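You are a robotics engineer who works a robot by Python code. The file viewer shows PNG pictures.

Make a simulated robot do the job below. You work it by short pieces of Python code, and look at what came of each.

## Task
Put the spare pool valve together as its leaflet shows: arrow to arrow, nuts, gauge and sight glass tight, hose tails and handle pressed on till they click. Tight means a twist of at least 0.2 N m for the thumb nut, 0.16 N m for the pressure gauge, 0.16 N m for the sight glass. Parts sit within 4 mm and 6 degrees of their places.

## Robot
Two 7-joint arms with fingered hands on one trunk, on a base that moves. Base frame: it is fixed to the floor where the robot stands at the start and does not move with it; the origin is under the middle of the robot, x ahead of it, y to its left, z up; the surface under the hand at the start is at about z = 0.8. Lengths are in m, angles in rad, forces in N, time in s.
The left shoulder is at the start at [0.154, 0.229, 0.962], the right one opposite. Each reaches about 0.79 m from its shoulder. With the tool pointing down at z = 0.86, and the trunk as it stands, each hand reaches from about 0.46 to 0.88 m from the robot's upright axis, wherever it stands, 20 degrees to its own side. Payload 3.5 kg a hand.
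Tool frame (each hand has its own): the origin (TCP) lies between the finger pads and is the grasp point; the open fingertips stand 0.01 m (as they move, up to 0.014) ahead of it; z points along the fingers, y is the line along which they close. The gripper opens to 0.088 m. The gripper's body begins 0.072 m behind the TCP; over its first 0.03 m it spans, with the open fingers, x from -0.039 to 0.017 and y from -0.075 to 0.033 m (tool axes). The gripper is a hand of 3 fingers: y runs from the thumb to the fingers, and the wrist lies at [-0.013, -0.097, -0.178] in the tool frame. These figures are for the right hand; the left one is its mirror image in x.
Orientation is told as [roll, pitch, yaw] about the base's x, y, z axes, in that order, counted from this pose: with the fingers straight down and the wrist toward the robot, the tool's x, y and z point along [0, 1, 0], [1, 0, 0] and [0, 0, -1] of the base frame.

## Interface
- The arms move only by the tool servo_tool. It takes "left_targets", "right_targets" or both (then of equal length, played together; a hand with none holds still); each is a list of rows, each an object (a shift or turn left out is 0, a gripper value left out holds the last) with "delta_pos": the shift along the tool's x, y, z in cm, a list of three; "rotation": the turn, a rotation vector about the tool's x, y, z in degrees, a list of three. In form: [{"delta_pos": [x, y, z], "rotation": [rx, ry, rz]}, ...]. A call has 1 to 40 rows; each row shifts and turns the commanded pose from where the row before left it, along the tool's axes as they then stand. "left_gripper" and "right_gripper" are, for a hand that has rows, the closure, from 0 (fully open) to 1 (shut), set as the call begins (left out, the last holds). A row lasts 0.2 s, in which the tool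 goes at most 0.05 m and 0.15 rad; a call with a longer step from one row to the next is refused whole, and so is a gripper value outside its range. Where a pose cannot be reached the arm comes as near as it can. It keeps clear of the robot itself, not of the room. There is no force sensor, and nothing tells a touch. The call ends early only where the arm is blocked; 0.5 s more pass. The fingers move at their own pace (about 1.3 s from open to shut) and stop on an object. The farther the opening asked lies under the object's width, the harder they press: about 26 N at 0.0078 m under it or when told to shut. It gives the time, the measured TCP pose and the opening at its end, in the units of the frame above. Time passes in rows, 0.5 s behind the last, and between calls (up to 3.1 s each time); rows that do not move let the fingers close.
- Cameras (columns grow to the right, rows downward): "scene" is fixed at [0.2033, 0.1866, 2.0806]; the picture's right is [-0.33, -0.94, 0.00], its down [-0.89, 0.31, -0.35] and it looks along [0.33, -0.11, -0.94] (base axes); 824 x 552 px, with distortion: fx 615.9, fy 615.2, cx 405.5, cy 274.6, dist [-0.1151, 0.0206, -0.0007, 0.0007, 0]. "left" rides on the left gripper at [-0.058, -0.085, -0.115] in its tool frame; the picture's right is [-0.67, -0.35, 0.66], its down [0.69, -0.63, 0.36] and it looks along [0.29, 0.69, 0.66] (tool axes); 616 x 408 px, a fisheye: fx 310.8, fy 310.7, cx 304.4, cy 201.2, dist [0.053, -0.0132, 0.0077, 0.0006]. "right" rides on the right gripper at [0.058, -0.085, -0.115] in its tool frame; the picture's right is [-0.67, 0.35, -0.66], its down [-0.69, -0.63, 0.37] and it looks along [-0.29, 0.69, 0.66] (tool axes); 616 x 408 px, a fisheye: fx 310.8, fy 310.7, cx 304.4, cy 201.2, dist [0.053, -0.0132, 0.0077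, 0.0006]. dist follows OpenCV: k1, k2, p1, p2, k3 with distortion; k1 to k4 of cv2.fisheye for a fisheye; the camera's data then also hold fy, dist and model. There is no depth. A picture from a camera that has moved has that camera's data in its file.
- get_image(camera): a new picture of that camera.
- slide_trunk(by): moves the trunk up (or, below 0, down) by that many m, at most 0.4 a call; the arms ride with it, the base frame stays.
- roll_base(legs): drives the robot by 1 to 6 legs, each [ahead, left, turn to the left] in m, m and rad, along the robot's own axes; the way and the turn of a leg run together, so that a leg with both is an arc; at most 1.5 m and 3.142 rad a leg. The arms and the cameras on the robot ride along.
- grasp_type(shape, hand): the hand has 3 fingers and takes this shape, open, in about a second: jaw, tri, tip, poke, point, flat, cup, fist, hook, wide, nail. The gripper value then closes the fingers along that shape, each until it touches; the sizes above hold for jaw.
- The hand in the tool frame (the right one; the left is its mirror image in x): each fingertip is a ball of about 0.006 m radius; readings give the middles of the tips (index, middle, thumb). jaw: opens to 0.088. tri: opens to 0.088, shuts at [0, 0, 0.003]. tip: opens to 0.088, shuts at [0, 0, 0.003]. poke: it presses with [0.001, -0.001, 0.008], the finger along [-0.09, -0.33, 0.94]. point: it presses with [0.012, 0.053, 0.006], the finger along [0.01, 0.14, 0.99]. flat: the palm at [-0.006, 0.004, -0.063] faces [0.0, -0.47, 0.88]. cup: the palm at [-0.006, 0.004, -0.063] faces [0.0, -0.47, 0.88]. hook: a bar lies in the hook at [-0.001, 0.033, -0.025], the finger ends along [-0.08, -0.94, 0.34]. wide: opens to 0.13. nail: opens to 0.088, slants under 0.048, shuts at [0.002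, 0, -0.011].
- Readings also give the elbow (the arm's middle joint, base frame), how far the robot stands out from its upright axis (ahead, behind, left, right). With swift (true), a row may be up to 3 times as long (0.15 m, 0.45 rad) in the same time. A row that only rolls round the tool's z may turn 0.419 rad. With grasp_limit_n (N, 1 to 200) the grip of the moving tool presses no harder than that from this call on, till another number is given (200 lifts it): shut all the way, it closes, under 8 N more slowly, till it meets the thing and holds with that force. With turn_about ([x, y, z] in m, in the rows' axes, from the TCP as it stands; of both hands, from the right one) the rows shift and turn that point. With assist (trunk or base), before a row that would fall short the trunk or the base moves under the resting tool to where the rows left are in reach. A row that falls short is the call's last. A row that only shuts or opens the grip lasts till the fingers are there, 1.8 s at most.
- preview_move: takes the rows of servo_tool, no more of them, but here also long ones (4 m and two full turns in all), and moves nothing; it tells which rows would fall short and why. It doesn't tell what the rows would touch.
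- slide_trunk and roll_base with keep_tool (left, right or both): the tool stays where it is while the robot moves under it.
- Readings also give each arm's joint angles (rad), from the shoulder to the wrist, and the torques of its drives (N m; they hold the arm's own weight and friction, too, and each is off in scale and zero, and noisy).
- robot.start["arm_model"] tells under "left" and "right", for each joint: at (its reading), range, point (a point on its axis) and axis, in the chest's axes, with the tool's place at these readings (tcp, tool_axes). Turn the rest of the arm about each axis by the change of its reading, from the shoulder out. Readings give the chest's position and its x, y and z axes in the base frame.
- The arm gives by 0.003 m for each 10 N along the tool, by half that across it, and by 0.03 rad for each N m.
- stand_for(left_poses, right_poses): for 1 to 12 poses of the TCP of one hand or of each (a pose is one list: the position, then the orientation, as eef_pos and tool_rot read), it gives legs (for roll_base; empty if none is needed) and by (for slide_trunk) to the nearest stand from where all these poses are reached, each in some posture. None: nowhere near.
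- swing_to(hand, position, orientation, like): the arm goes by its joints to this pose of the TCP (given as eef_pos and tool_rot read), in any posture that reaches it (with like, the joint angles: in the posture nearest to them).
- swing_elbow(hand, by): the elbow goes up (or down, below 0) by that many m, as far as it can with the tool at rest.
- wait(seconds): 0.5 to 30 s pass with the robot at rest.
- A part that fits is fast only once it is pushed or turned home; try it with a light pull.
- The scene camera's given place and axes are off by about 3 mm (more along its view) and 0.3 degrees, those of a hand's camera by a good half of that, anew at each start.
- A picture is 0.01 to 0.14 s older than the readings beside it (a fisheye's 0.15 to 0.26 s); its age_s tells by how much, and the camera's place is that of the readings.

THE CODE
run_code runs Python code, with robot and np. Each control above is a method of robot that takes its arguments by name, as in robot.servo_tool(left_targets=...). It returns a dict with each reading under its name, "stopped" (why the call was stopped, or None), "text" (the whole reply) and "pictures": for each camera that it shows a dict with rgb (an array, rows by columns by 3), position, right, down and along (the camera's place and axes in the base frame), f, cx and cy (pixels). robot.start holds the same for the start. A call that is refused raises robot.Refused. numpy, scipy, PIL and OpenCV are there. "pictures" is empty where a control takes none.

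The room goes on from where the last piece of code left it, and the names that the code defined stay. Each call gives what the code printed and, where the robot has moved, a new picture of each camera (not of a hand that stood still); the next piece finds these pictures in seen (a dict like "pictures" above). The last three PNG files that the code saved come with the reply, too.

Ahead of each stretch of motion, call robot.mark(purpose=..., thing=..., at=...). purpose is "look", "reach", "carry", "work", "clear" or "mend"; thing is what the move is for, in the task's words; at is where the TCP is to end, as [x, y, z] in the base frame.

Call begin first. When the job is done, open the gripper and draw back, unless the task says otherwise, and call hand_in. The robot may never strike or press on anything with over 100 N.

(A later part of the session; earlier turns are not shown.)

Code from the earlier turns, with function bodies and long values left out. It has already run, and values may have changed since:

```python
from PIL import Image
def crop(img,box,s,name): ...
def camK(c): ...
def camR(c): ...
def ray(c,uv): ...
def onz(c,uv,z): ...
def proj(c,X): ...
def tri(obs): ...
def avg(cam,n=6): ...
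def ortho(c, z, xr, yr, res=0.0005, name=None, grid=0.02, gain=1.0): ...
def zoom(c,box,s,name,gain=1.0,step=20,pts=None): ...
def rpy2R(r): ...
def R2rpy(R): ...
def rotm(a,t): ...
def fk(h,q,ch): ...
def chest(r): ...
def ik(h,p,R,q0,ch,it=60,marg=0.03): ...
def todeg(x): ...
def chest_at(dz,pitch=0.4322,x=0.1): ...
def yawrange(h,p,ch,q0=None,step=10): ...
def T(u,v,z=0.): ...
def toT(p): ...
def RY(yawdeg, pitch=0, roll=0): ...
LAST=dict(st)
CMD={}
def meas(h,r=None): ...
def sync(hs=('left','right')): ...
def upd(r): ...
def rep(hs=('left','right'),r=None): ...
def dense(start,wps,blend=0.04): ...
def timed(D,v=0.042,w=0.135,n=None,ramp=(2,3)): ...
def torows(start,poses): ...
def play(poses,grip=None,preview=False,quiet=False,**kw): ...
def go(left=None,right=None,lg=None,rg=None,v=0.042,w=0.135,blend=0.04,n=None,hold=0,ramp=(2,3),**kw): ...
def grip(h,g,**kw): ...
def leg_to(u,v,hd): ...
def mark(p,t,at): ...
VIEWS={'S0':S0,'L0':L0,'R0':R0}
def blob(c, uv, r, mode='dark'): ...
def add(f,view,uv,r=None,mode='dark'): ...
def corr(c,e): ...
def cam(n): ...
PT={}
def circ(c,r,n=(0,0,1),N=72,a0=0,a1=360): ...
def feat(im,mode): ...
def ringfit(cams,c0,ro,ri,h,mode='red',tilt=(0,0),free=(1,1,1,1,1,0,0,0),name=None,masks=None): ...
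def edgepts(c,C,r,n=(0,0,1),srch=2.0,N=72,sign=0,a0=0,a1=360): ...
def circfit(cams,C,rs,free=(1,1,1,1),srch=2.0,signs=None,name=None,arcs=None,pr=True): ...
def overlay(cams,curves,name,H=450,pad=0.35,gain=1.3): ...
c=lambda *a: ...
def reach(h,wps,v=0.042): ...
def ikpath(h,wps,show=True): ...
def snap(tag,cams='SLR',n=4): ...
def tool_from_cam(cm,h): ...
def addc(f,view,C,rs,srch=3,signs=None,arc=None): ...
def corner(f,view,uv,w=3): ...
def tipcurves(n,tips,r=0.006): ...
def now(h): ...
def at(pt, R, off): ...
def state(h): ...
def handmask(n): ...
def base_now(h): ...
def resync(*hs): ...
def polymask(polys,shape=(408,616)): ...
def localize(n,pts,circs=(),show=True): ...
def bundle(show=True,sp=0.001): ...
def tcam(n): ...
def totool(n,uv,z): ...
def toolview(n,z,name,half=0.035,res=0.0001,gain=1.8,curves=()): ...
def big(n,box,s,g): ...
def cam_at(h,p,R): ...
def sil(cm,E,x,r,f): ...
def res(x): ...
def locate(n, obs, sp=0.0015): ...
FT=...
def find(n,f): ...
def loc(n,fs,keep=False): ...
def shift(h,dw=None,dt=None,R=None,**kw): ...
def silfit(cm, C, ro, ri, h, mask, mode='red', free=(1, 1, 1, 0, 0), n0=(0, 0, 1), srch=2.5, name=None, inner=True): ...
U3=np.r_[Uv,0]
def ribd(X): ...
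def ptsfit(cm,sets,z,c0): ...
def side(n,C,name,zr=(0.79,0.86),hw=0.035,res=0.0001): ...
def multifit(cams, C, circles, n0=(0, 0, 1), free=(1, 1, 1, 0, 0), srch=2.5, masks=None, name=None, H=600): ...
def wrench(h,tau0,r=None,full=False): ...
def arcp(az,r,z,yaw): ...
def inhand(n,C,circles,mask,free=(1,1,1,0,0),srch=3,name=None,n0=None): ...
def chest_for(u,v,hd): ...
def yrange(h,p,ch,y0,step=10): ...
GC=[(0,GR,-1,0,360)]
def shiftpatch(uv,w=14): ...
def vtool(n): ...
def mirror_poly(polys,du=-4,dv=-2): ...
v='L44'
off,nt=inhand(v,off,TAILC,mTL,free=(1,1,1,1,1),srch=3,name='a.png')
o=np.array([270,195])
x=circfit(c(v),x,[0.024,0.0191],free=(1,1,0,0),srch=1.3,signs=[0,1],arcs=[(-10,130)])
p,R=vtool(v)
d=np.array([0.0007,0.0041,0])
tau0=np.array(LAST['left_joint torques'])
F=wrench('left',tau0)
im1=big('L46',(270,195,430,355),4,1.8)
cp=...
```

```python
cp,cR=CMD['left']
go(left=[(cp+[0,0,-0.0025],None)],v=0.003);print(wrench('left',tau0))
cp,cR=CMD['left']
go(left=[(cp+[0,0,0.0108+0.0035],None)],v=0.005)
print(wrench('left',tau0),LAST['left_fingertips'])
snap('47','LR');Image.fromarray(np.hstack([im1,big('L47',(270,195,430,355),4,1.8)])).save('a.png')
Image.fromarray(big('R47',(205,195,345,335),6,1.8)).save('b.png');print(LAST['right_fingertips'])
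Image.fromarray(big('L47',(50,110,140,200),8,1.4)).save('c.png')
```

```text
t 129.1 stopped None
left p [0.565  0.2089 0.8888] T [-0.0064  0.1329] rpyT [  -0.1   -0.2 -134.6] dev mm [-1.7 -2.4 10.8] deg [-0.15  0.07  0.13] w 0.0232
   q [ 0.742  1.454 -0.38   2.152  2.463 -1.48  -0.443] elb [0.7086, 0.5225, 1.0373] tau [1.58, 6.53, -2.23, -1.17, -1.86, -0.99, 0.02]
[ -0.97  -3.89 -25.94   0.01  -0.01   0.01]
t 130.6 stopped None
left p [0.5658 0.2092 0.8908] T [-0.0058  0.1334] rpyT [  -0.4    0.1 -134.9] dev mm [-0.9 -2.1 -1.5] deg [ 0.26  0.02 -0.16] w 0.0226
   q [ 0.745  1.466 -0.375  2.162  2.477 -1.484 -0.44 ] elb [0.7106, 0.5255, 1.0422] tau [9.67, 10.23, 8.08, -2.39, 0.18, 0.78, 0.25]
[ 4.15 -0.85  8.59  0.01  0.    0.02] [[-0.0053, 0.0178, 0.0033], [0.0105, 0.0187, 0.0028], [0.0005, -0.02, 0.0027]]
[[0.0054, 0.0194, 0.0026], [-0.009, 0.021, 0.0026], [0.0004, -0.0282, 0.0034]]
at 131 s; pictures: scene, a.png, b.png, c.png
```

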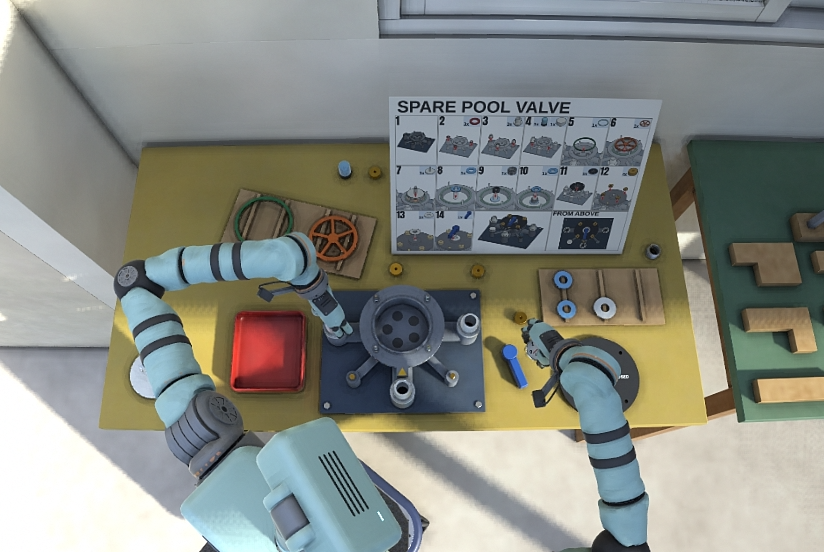

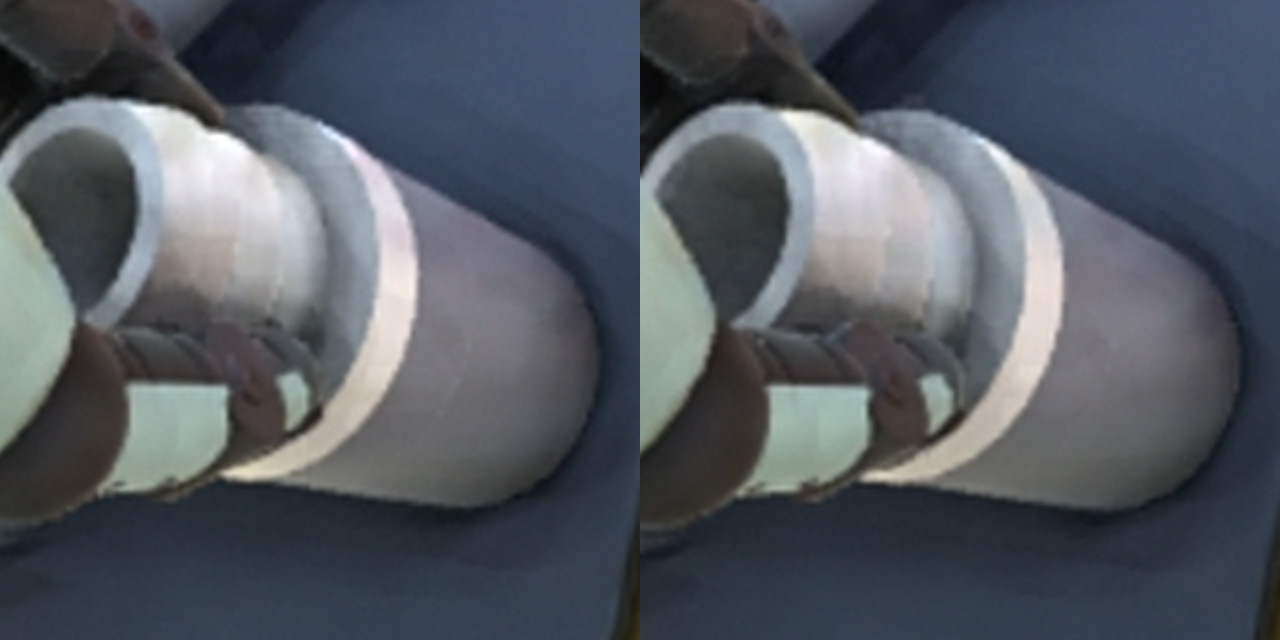

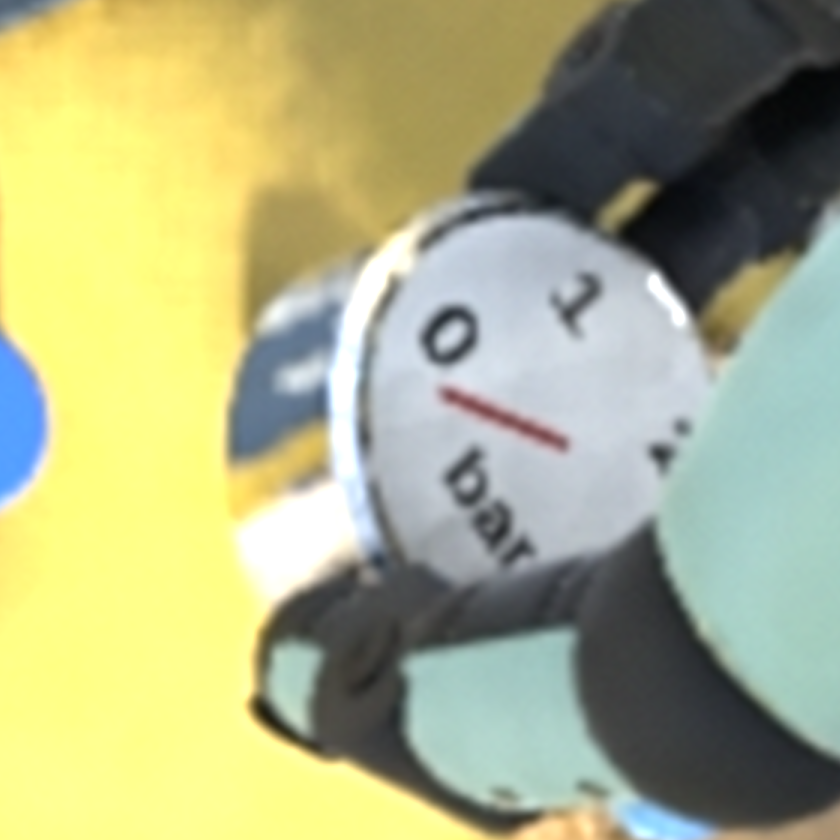

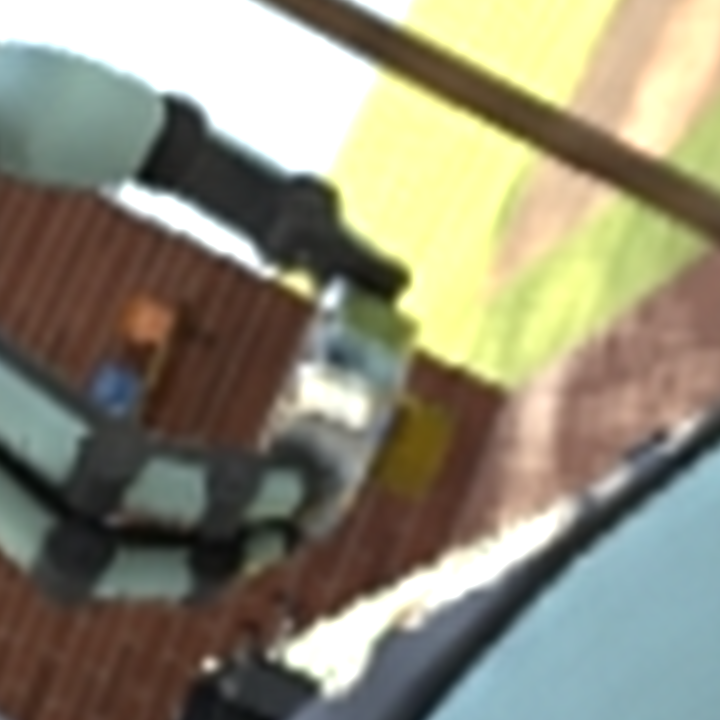

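```python
c0=totool('R47',(299.5,269.5),-0.006);print(c0,totool('R39',(299.3,259.7),-0.006))
mG2=polymask([[(245,305),(252,294),(268,289),(284,291),(304,286),(313,278),(316,270),(324,256),(400,200),(400,340),(244,340)],[(310,236),(322,236),(322,252),(310,252)]])
offG,ntG=inhand('R47',c0,GC,mG2,srch=2,free=(1,1,0,0,0))
offG,ntG=inhand('R47',offG,GC,mG2,srch=1.5,name='a.png',free=(1,1,0,1,1))
# studs
for f,vs in{'gstud':['L44','L46','L2','L34','R15','S24','L1'],'sgstud':['R34','R36','R40','S24','L1','L0']}.items():
    overlay(c(*vs[:6]),[circ(PT[f],0.005,N=24),circ(PT[f]-[0,0,0.011],0.013,N=36)],'b.png' if f=='gstud' else 'c.png',330,0.3,1.5)
```

```text
[-0.0042 -0.0047 -0.006 ] [-0.0017 -0.0004 -0.006 ]
fit [ 0.3706 -0.1301  0.982 ] [0.005 0.    1.   ] med 0.11 30
  in hand [-0.0038 -0.0044 -0.006 ] [ 0.  0. -1.]
fit [ 0.3705 -0.13    0.982 ] [-0.007 -0.017  1.   ] med 0.13 30
  in hand [-0.0038 -0.0045 -0.006 ] [-0.018 -0.013 -1.   ]
at 131 s; pictures: a.png, b.png, c.png
```

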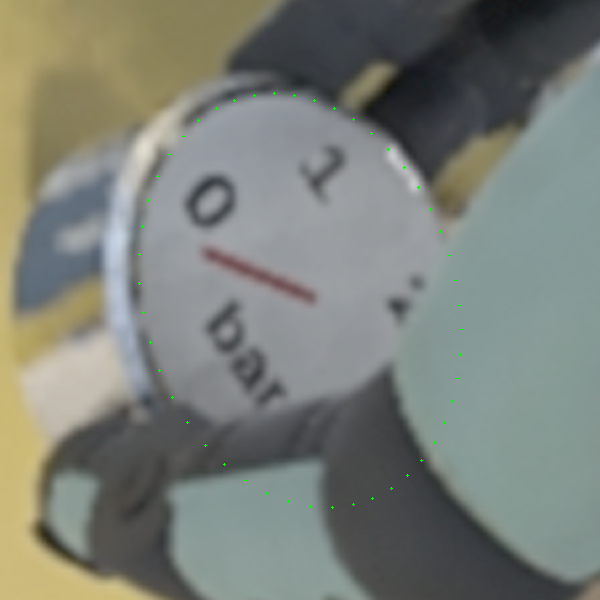

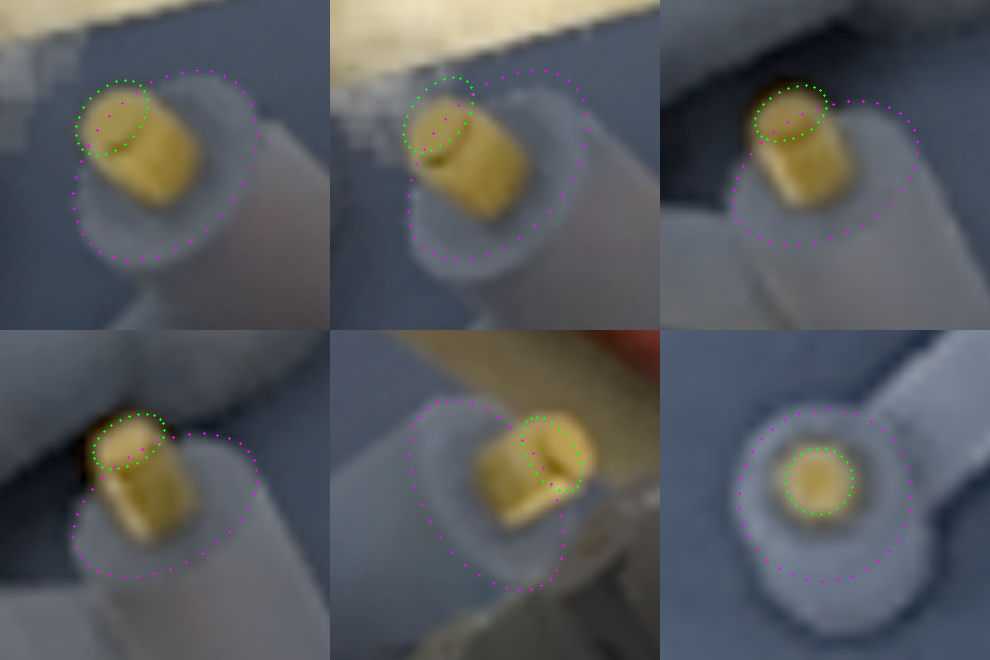

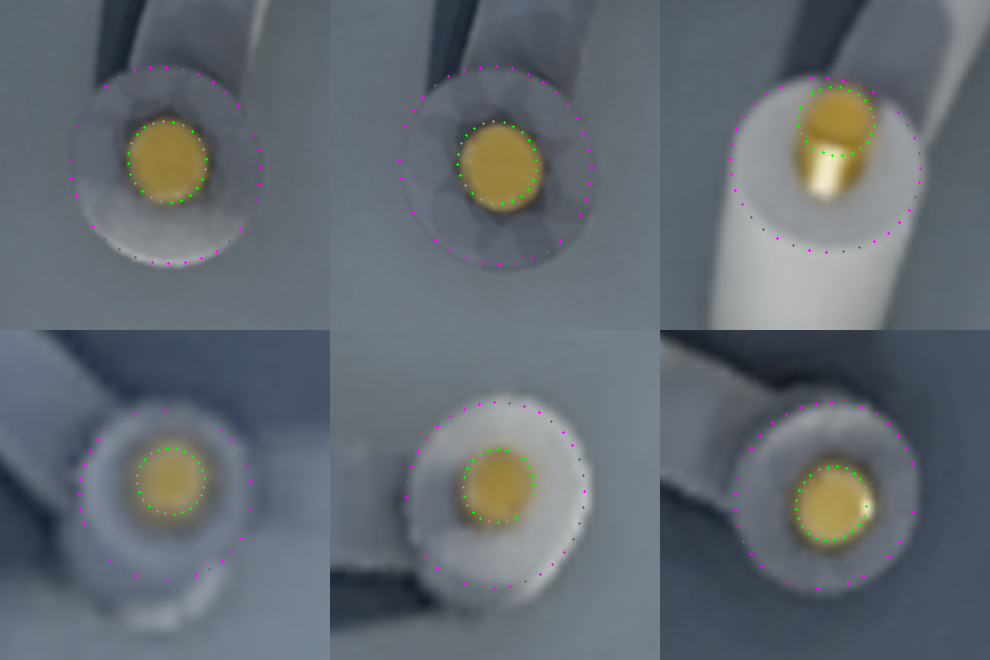

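```python
PT['sgstud'][2]=0.866;PT['gstud'][2]=0.866
Image.fromarray(np.hstack([side(n,T(0.385,0.127,0.82),None,(0.785,0.855),0.03,0.0001) for n in('L41','R40')])).save('a.png')
X,r=tri([(cam('S24'),(344.3,165.6)),(cam('L41'),(497.7,17)),(cam('L0'),(335.3,143.3))]);print(X,toT(X),r);SG=X
cp,cR=CMD['left'];resync('right')
offG=np.array([-0.0038,-0.0045,0.026])
RG=RY(130);gG=at(np.r_[PT['gstud'][:2],0.874],RG,offG)
wr=[(T(-0.09,-0.08,0.975),RY(70)),(np.r_[gG[:2],0.965],RG),(gG,RG)]
RS=RY(-30);gS=at(np.r_[SG[:2],0.822],RS,[0.001,-0.001,0.003])
wl=[(cp+[0,0,0.06],None),(T(0.18,0.17,0.95),RY(-75)),(gS+[0,0,0.10]-0.03*U3,RS),(gS+[0,0,0.04],RS)]
ikpath('right',wr);ikpath('left',wl)
go(left=wl,right=wr,preview=True)
```

```text
[0.9364 0.0757 0.8386] [0.3881 0.1258 0.8386] [array([0.1, 0.4]), array([-2.1, -1.1]), array([0. , 0.3])]
[-0.09  -0.08   0.975] e 0.0001 [ 1.59  0.7  -0.85  1.65  2.4  -1.7  -0.1 ] elb [-0.35 -0.29  1.05]
[-0.111  0.098  0.965] e 0.0001 [ 1.81  0.15 -0.97  1.35  2.81 -2.12 -0.54] elb [-0.24 -0.16  1.06]
[-0.111  0.098  0.9  ] e 0.0001 [ 1.66  0.11 -1.01  1.38  2.64 -2.08 -0.61] elb [-0.25 -0.16  1.02]
[-0.006  0.136  0.952] e 0.0001 [ 0.9   1.52 -0.37  2.13  2.64 -1.58 -0.35] elb [0.03 0.47 1.07]
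[0.18 0.17 0.95] e 0.0001 [ 0.75  1.71 -0.37  1.81  2.22 -1.18  0.06] elb [0.01 0.51 1.11]
[0.358 0.124 0.925] e 0.0000 [ 1.28  1.22 -0.7   1.13  1.57 -1.37  0.72] elb [0.07 0.37 1.05]
[0.388 0.124 0.865] e 0.0000 [ 1.26  1.09 -0.7   0.89  1.5  -1.21  0.52] elb [0.07 0.34 1.02]
19 rows: every row is in reach
left fingertips at the last pose, as now bent (base frame): [[0.944, 0.055, 0.864], [0.956, 0.064, 0.864], [0.923, 0.087, 0.865]]
right fingertips at the last pose, as now bent (base frame): [[0.443, 0.227, 0.897], [0.455, 0.234, 0.897], [0.465, 0.185, 0.897]]
at 131 s; pictures: scene, a.png
```

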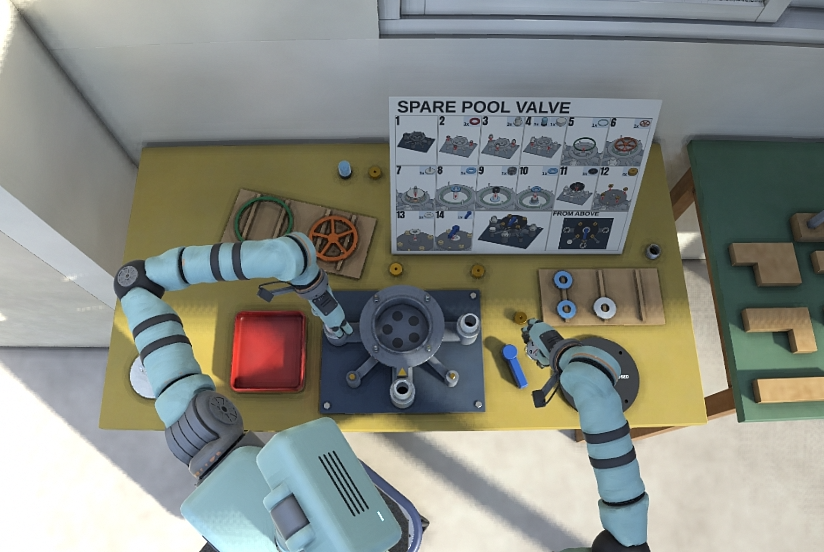

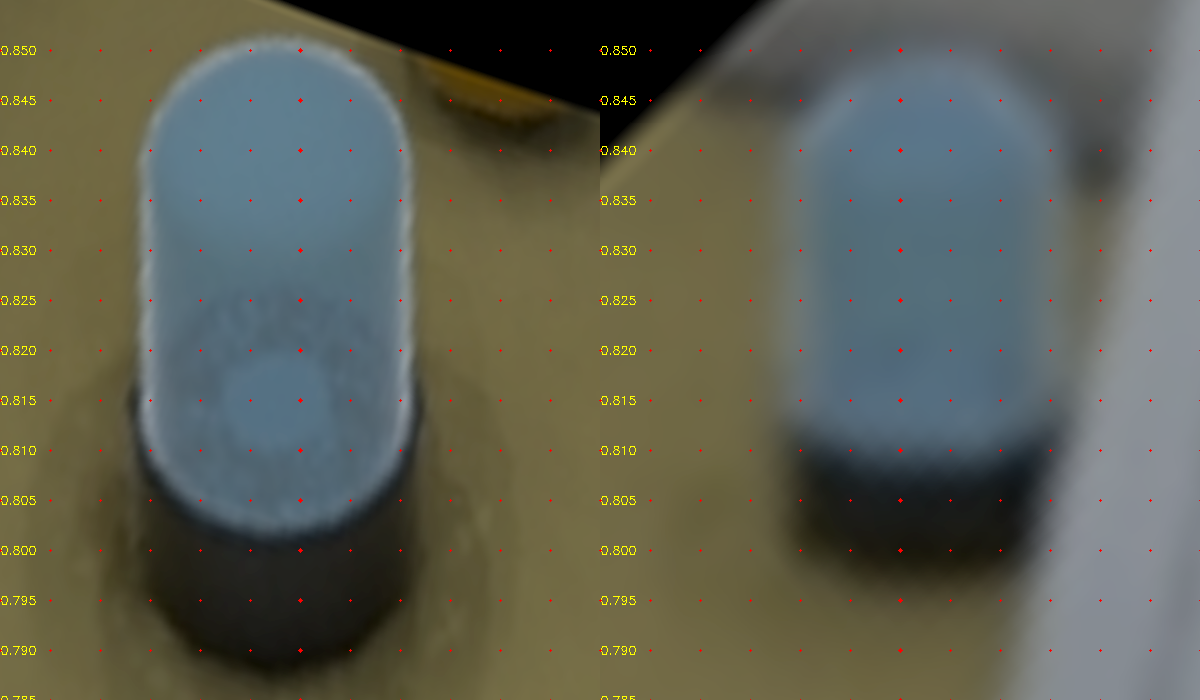

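```python
mark('clear','hose tail',cp+[0,0,0.06])
play({'left':[(cp-[0,0,0.002],cR)]*3},{'left':0.42},quiet=True)
mark('carry','pressure gauge',gG-[0,0,0.018])
go(left=wl,right=wr,lg=0.47,blend=0.045)
snap('48','SLR')
Image.fromarray(big('R48',(185,195,345,355),5,1.8)).save('a.png')
Image.fromarray(big('L48',(270,195,430,355),5,2.2)).save('b.png')
print(LAST['right_fingertips'])
```

```text
t 136.6 stopped None
left p [0.9372 0.0709 0.8679] T [0.3904 0.1215] rpyT [ -0.2  -0.2 -30.4] dev mm [ 0.9 -3.4  2.9] deg [-0.24  0.02 -0.4 ] w 0.047
   q [ 1.253  1.103 -0.684  0.915  1.501 -1.216  0.532] elb [0.7059, 0.3864, 1.0281] tau [13.63, 9.3, 3.79, 0.42, -0.03, 0.45, 0.28]
right p [0.4545 0.2116 0.8998] T [-0.112  0.1  ] rpyT [ -0.1   0.2 130. ] dev mm [-0.5  1.9 -0.2] deg [-0.14 -0.12 -0.03] w 0.0335
   q [ 1.665  0.122 -1.018  1.41   2.639 -2.051 -0.604] elb [0.2425, 0.0107, 1.0216] tau [14.55, 3.15, 8.87, 1.16, 0.31, 0.26, -0.04]
[[0.0054, 0.0194, 0.0026], [-0.009, 0.021, 0.0026], [0.0004, -0.0282, 0.0034]]
at 137 s; pictures: scene, right, left, a.png, b.png
```

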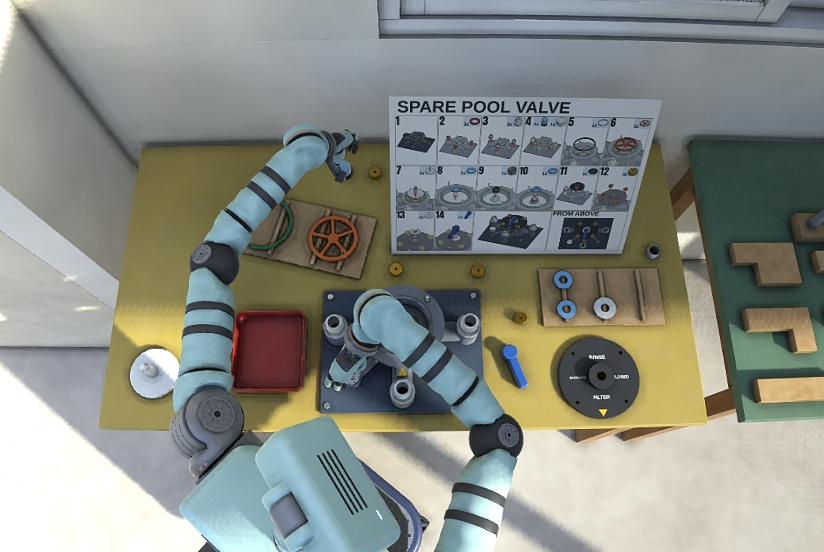

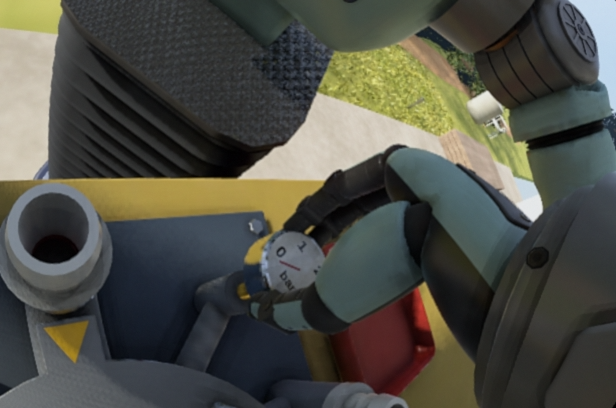

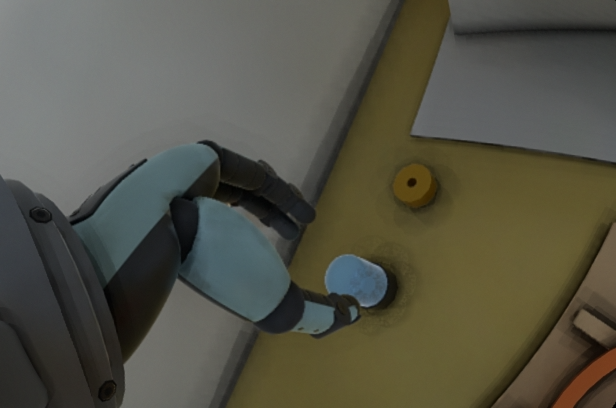

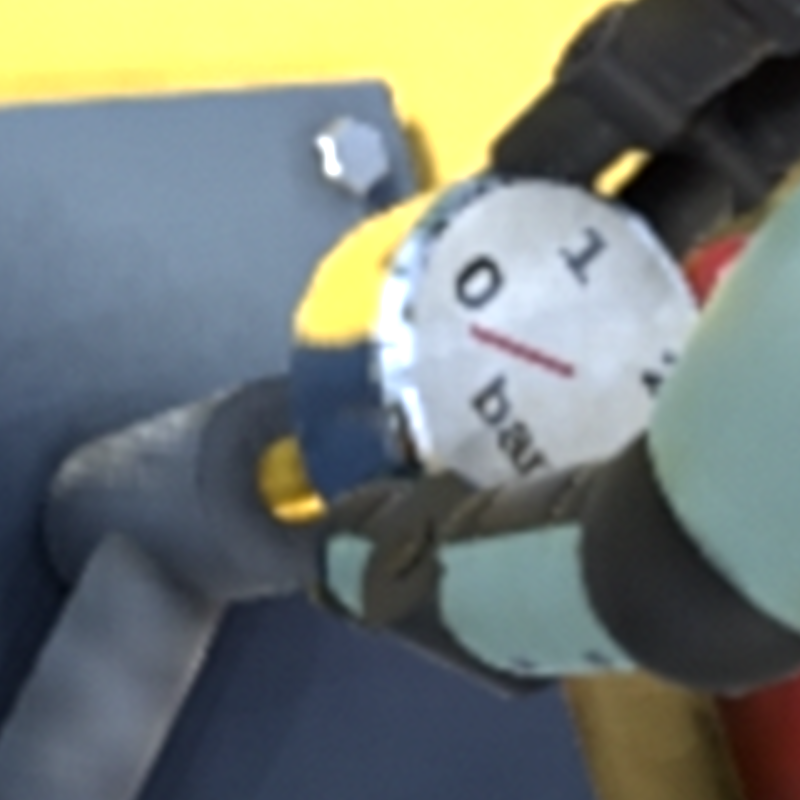

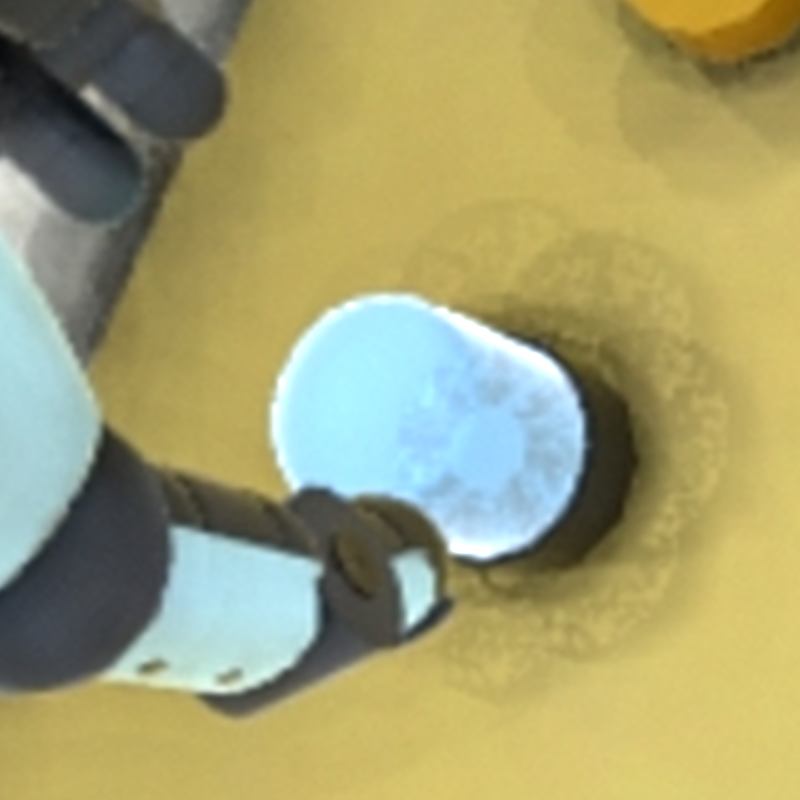

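```python
v='R48';o=np.array([185,195])
PT['tailF']=np.r_[PT['portF'][:2],0.910];FT['tailF']=('circ',[0.0117],[1]);PT['tailR']=np.r_[PT['portR'][:2],0.910];FT['tailR']=FT['tailF'];PT['tailL']=np.r_[PT['portL'][:2],0.910];FT['tailL']=FT['tailF']
PT['gbase']=PT['gstud']-[0,0,0.011];PT['sbase']=PT['sgstud']-[0,0,0.011]
x=ptsfit(cam(v),[(np.array([(290,437),(268,450),(258,478),(266,505),(285,521),(305,522)])/5+o,0.005),(np.array([(285,375),(240,388),(205,425),(197,470),(207,510)])/5+o,0.013)],0.855,PT['gstud'])
xt=circfit(c(v),onz(cam(v),(53,227),0.910),[0.0117],free=(1,1,0,1),srch=3,signs=[1])
p,R=locate(v,{'gbase':proj(cam(v),x),'tailF':proj(cam(v),xt[:3]),'boltNL':(255.8,226),'arrow':blob(cam(v),(68,334),20,'yellow')})
x=ptsfit(cam(v),[(np.array([(290,437),(268,450),(258,478),(266,505),(285,521),(305,522)])/5+o,0.005),(np.array([(285,375),(240,388),(205,425),(197,470),(207,510)])/5+o,0.013)],0.855,PT['gstud'])
print('socket-stud',(p+R@offG-PT['gstud'])*1e3,(p+R@offG-x)*1e3)
v='L48'
SGC=[(0.024,0.0134,0,100,260),(0,0.0134,0,-80,80),(-0.014,0.0139,0,-70,70)]
mS=polymask([[(300,288),(335,291),(352,292),(362,305),(360,330),(300,340)]])
a,n=multifit(c(v,'L41'),np.r_[SG[:2],0.815],SGC,srch=4,masks=[mS,None],name='a.png');
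loc(v,['nutD']);a,n=multifit(c(v),a,SGC,srch=3,masks=[mS],free=(1,1,0,0,0));p2,R2=vtool(v);tl=R2.T@(a-p2);print(tl,a)
```

```text
ptsfit [0.4621 0.2057] [ 0.3 -0.1 -0.1  0.1  0.2  0.2  0.1 -0.   0.3  0.1 -0.4]
c [0.3987 0.1207 0.91  ] T [-0.1357 -0.004 ] r [11.9] med 0.11 72
R48 corr [-0.3 -1.3  2.8] [ 0.02  0.04 -0.02] {'gbase': 0.9, 'tailF': 0.3, 'boltNL': 0.4, 'arrow': 0.8}
  tool [0.4537 0.2144 0.898 ] [-0.1136  0.1023]
ptsfit [0.4607 0.2073] [ 0.3 -0.  -0.   0.1  0.2  0.1 -0.  -0.1  0.3  0.1 -0.4]
socket-stud [-1.2378  4.6241  5.9768] [-1.7926  4.1769 16.9768]
fit [0.9373 0.0759 0.8143] [0. 0. 1.] med 0.31 115
L48 corr [-1.   0.8  0.4] [-0.02 -0.02  0.  ] {'nutD': 0.0}
  tool [0.9389 0.0715 0.8626] [0.3917 0.1226]
fit [0.9385 0.0766 0.8143] [0. 0. 1.] med 0.24 68
[ 0.0031 -0.0045  0.0482] [0.9385 0.0766 0.8143]
at 137 s; pictures: a.png
```

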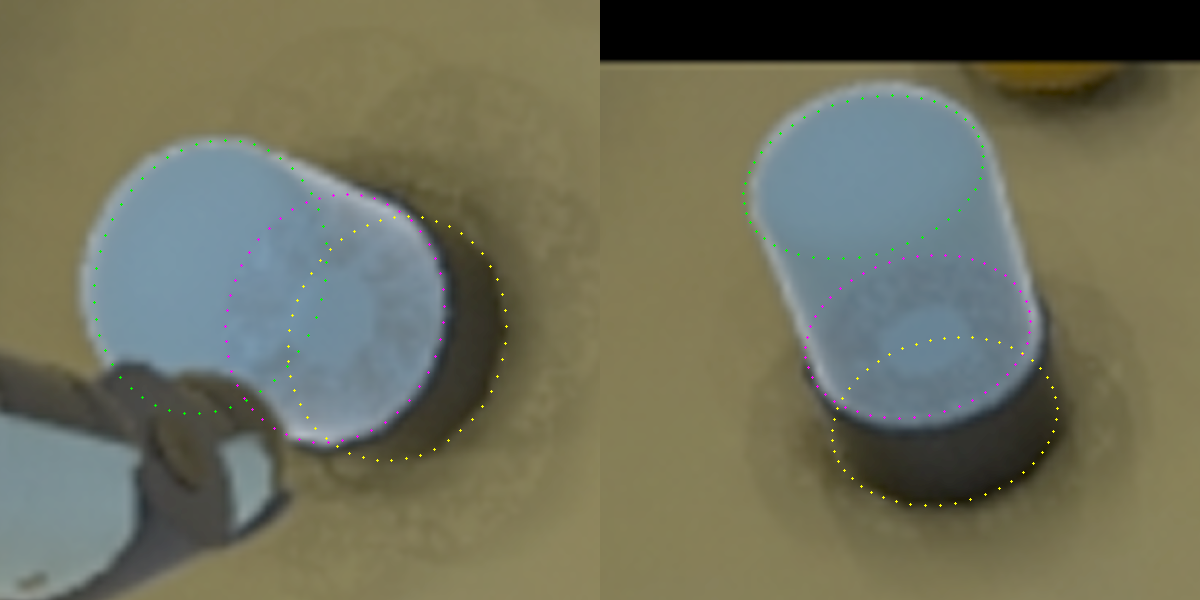

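```python
import inspect
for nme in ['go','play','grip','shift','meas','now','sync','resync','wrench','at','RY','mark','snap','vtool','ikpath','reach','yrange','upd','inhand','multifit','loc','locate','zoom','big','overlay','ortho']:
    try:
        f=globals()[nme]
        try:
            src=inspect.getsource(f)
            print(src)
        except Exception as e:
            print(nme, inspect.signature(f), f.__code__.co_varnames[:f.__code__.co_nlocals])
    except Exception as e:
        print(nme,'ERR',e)
print(meas('right'));print(meas('left'))
print(CMD)
print(LAST.keys())
```

```text
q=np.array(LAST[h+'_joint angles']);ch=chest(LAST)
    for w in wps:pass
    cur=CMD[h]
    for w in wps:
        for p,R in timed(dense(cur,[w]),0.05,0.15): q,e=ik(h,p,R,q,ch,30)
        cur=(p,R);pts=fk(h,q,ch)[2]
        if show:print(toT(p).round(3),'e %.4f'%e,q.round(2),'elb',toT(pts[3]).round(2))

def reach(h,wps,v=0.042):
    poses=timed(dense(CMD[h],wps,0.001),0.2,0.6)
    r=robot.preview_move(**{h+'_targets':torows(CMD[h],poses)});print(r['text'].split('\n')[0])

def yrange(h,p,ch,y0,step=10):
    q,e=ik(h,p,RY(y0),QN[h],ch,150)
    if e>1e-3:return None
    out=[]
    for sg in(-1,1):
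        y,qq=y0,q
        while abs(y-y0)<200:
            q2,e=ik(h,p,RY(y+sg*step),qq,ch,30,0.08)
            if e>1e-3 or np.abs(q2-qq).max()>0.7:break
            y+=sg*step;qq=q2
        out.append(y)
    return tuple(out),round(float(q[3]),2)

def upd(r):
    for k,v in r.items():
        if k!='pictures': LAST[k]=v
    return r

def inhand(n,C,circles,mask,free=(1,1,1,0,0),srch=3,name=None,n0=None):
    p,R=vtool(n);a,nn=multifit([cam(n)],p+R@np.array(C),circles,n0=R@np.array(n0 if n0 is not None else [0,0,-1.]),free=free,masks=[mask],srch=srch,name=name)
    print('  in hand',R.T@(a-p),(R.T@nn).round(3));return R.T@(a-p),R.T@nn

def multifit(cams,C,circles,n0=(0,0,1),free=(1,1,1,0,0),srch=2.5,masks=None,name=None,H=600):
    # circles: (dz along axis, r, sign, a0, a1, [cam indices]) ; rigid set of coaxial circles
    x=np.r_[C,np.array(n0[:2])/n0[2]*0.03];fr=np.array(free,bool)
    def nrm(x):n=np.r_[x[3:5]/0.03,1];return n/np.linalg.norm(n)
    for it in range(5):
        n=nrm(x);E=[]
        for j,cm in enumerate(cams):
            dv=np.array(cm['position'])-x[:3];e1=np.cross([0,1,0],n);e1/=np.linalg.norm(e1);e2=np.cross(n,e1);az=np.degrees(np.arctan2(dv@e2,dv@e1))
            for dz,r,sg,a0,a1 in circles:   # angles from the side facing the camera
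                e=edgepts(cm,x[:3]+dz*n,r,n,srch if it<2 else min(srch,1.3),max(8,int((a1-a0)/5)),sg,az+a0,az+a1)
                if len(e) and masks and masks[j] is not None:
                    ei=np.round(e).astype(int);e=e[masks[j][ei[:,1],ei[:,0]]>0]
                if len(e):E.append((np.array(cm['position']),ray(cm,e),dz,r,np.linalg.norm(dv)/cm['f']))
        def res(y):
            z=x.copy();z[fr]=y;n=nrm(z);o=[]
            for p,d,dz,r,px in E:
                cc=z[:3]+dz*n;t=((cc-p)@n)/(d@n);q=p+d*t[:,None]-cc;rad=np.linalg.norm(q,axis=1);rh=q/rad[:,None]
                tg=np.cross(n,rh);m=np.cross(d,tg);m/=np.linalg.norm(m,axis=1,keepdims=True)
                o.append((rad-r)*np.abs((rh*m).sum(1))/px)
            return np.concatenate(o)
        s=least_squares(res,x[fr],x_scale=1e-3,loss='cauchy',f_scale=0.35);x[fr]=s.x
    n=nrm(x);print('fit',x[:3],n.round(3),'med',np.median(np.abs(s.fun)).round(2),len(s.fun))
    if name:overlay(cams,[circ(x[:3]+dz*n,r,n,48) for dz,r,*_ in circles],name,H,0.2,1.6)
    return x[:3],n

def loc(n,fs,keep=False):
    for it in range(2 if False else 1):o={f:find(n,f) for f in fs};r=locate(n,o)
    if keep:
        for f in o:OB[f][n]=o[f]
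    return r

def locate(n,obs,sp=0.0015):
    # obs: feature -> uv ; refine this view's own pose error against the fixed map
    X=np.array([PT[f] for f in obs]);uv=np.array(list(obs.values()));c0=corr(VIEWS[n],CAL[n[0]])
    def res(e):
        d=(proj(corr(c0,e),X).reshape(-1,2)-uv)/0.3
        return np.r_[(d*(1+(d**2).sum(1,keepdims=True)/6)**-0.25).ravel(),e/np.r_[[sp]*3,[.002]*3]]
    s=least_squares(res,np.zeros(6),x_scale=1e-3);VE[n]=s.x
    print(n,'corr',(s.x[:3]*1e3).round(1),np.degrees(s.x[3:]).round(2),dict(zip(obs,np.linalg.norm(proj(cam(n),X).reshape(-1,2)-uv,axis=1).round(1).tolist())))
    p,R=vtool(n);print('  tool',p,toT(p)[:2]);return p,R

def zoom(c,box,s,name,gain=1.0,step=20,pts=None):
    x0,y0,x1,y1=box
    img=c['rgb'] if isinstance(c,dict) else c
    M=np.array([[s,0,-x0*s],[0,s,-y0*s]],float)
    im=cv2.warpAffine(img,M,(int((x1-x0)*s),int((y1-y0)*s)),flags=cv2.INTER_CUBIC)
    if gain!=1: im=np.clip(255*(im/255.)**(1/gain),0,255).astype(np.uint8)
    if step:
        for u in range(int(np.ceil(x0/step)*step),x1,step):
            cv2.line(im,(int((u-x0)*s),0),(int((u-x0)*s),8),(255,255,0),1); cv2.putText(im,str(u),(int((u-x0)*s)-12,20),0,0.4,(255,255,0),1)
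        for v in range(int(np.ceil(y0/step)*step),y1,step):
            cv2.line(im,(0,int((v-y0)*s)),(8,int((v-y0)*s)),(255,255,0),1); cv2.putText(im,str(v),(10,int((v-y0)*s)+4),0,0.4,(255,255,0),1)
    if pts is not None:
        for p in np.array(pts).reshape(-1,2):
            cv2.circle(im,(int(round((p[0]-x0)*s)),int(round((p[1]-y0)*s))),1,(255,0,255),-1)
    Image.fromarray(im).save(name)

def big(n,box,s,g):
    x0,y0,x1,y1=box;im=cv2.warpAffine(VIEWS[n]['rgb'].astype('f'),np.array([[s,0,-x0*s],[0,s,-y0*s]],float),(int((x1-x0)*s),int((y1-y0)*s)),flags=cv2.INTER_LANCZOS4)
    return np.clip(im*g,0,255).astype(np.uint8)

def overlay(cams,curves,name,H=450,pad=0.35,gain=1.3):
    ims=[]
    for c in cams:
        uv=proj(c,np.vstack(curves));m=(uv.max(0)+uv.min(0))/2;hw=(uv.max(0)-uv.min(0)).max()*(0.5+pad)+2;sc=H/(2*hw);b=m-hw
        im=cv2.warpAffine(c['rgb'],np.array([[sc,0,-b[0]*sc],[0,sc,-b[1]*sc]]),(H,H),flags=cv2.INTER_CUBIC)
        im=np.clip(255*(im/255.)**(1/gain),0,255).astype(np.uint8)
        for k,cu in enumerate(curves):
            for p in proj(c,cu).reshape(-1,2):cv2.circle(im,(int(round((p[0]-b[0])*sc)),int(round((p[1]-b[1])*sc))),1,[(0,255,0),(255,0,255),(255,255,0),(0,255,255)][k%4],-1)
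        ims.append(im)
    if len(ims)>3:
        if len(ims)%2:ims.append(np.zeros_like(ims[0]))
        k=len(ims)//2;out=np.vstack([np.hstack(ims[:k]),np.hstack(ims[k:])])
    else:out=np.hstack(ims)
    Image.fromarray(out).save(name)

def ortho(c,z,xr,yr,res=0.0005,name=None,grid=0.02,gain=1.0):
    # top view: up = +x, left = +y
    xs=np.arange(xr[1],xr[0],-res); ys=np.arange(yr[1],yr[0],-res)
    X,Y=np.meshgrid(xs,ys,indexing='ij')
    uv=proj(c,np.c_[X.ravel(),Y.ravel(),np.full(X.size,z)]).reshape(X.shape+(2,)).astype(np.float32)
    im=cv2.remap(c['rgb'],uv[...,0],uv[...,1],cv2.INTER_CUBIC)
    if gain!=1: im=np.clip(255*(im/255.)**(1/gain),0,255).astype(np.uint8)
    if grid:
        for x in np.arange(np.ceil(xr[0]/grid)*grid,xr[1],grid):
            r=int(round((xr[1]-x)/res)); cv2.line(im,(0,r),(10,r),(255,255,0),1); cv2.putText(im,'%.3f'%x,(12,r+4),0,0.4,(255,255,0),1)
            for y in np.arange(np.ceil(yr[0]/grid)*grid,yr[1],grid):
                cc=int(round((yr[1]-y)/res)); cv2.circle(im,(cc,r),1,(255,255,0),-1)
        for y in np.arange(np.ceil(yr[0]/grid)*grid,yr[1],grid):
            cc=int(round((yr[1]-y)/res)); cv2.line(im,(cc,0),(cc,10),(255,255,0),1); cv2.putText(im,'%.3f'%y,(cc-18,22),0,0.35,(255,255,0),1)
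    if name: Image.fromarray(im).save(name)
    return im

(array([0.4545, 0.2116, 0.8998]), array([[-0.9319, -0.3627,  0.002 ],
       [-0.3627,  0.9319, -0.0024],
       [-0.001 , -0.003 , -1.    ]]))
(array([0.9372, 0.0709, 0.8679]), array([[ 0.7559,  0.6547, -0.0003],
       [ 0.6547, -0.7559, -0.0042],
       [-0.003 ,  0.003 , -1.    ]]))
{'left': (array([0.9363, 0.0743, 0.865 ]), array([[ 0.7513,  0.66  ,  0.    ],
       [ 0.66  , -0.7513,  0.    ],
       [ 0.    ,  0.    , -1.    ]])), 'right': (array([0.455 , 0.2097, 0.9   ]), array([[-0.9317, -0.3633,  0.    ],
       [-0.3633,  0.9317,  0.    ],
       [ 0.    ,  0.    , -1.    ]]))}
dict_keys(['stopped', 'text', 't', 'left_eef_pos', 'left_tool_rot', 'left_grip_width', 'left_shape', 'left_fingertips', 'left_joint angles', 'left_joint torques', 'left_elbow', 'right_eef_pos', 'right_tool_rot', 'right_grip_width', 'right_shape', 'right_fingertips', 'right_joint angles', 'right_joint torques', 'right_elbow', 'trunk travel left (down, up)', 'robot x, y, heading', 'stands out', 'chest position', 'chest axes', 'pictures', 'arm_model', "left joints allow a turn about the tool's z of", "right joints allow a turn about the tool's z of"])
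at 137 s; pictures: none, as the robot has not moved
```

```python
print(LAST['text'])
snap('49','SLR')
Image.fromarray(VIEWS['S49']['rgb']).resize((1236,828),Image.LANCZOS).save('s.png')
Image.fromarray(VIEWS['R49']['rgb']).resize((1232,816),Image.LANCZOS).save('r.png')
Image.fromarray(VIEWS['L49']['rgb']).resize((1232,816),Image.LANCZOS).save('l.png')
print(GC,SGC,offG,tl)
```

```text
t: 136.6
left_eef_pos: [0.9372, 0.0709, 0.8679]
left_tool_rot: [-0.003, -0.003, -0.857]
left_grip_width: 0.047
left_shape: jaw
left_fingertips: [[-0.0052, 0.0292, 0.0029], [0.0087, 0.0288, 0.0026], [0.0004, -0.03, 0.0022]]
left_joint angles: [1.253, 1.103, -0.684, 0.915, 1.501, -1.216, 0.532]
left_joint torques: [13.63, 9.3, 3.79, 0.42, -0.03, 0.45, 0.28]
left_elbow: [0.7059, 0.3864, 1.0281]
right_eef_pos: [0.4545, 0.2116, 0.8998]
right_tool_rot: [-0.001, 0.003, 1.942]
right_grip_width: 0.0335
right_shape: jaw
right_fingertips: [[0.0054, 0.0194, 0.0026], [-0.009, 0.021, 0.0026], [0.0004, -0.0282, 0.0034]]
right_joint angles: [1.665, 0.122, -1.018, 1.41, 2.639, -2.051, -0.604]
right_joint torques: [14.55, 3.15, 8.87, 1.16, 0.31, 0.26, -0.04]
right_elbow: [0.2425, 0.0107, 1.0216]
left joints allow a turn about the tool's z of: [0.524, -1.222]
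right joints allow a turn about the tool's z of: [2.967, -0.349]
trunk travel left (down, up): [-0.149, 0.305]
robot x, y, heading: [0.1583, 0.4178, -1.015]
stands out: [0.763, 0.252, 0.531, 0.307]
chest position: [0.1873, 0.3808, 1.0637]
chest axes: [[0.5122, -0.8225, -0.2472], [0.8486, 0.529, -0.002], [0.1324, -0.2087, 0.969]]
[(0, np.float64(0.019491944196293517), -1, 0, 360)] [(0.024, 0.0134, 0, 100, 260), (0, 0.0134, 0, -80, 80), (-0.014, 0.0139, 0, -70, 70)] [-0.0038 -0.0045  0.026 ] [ 0.0031 -0.0045  0.0482]
at 137 s; pictures: s.png, r.png, l.png
```

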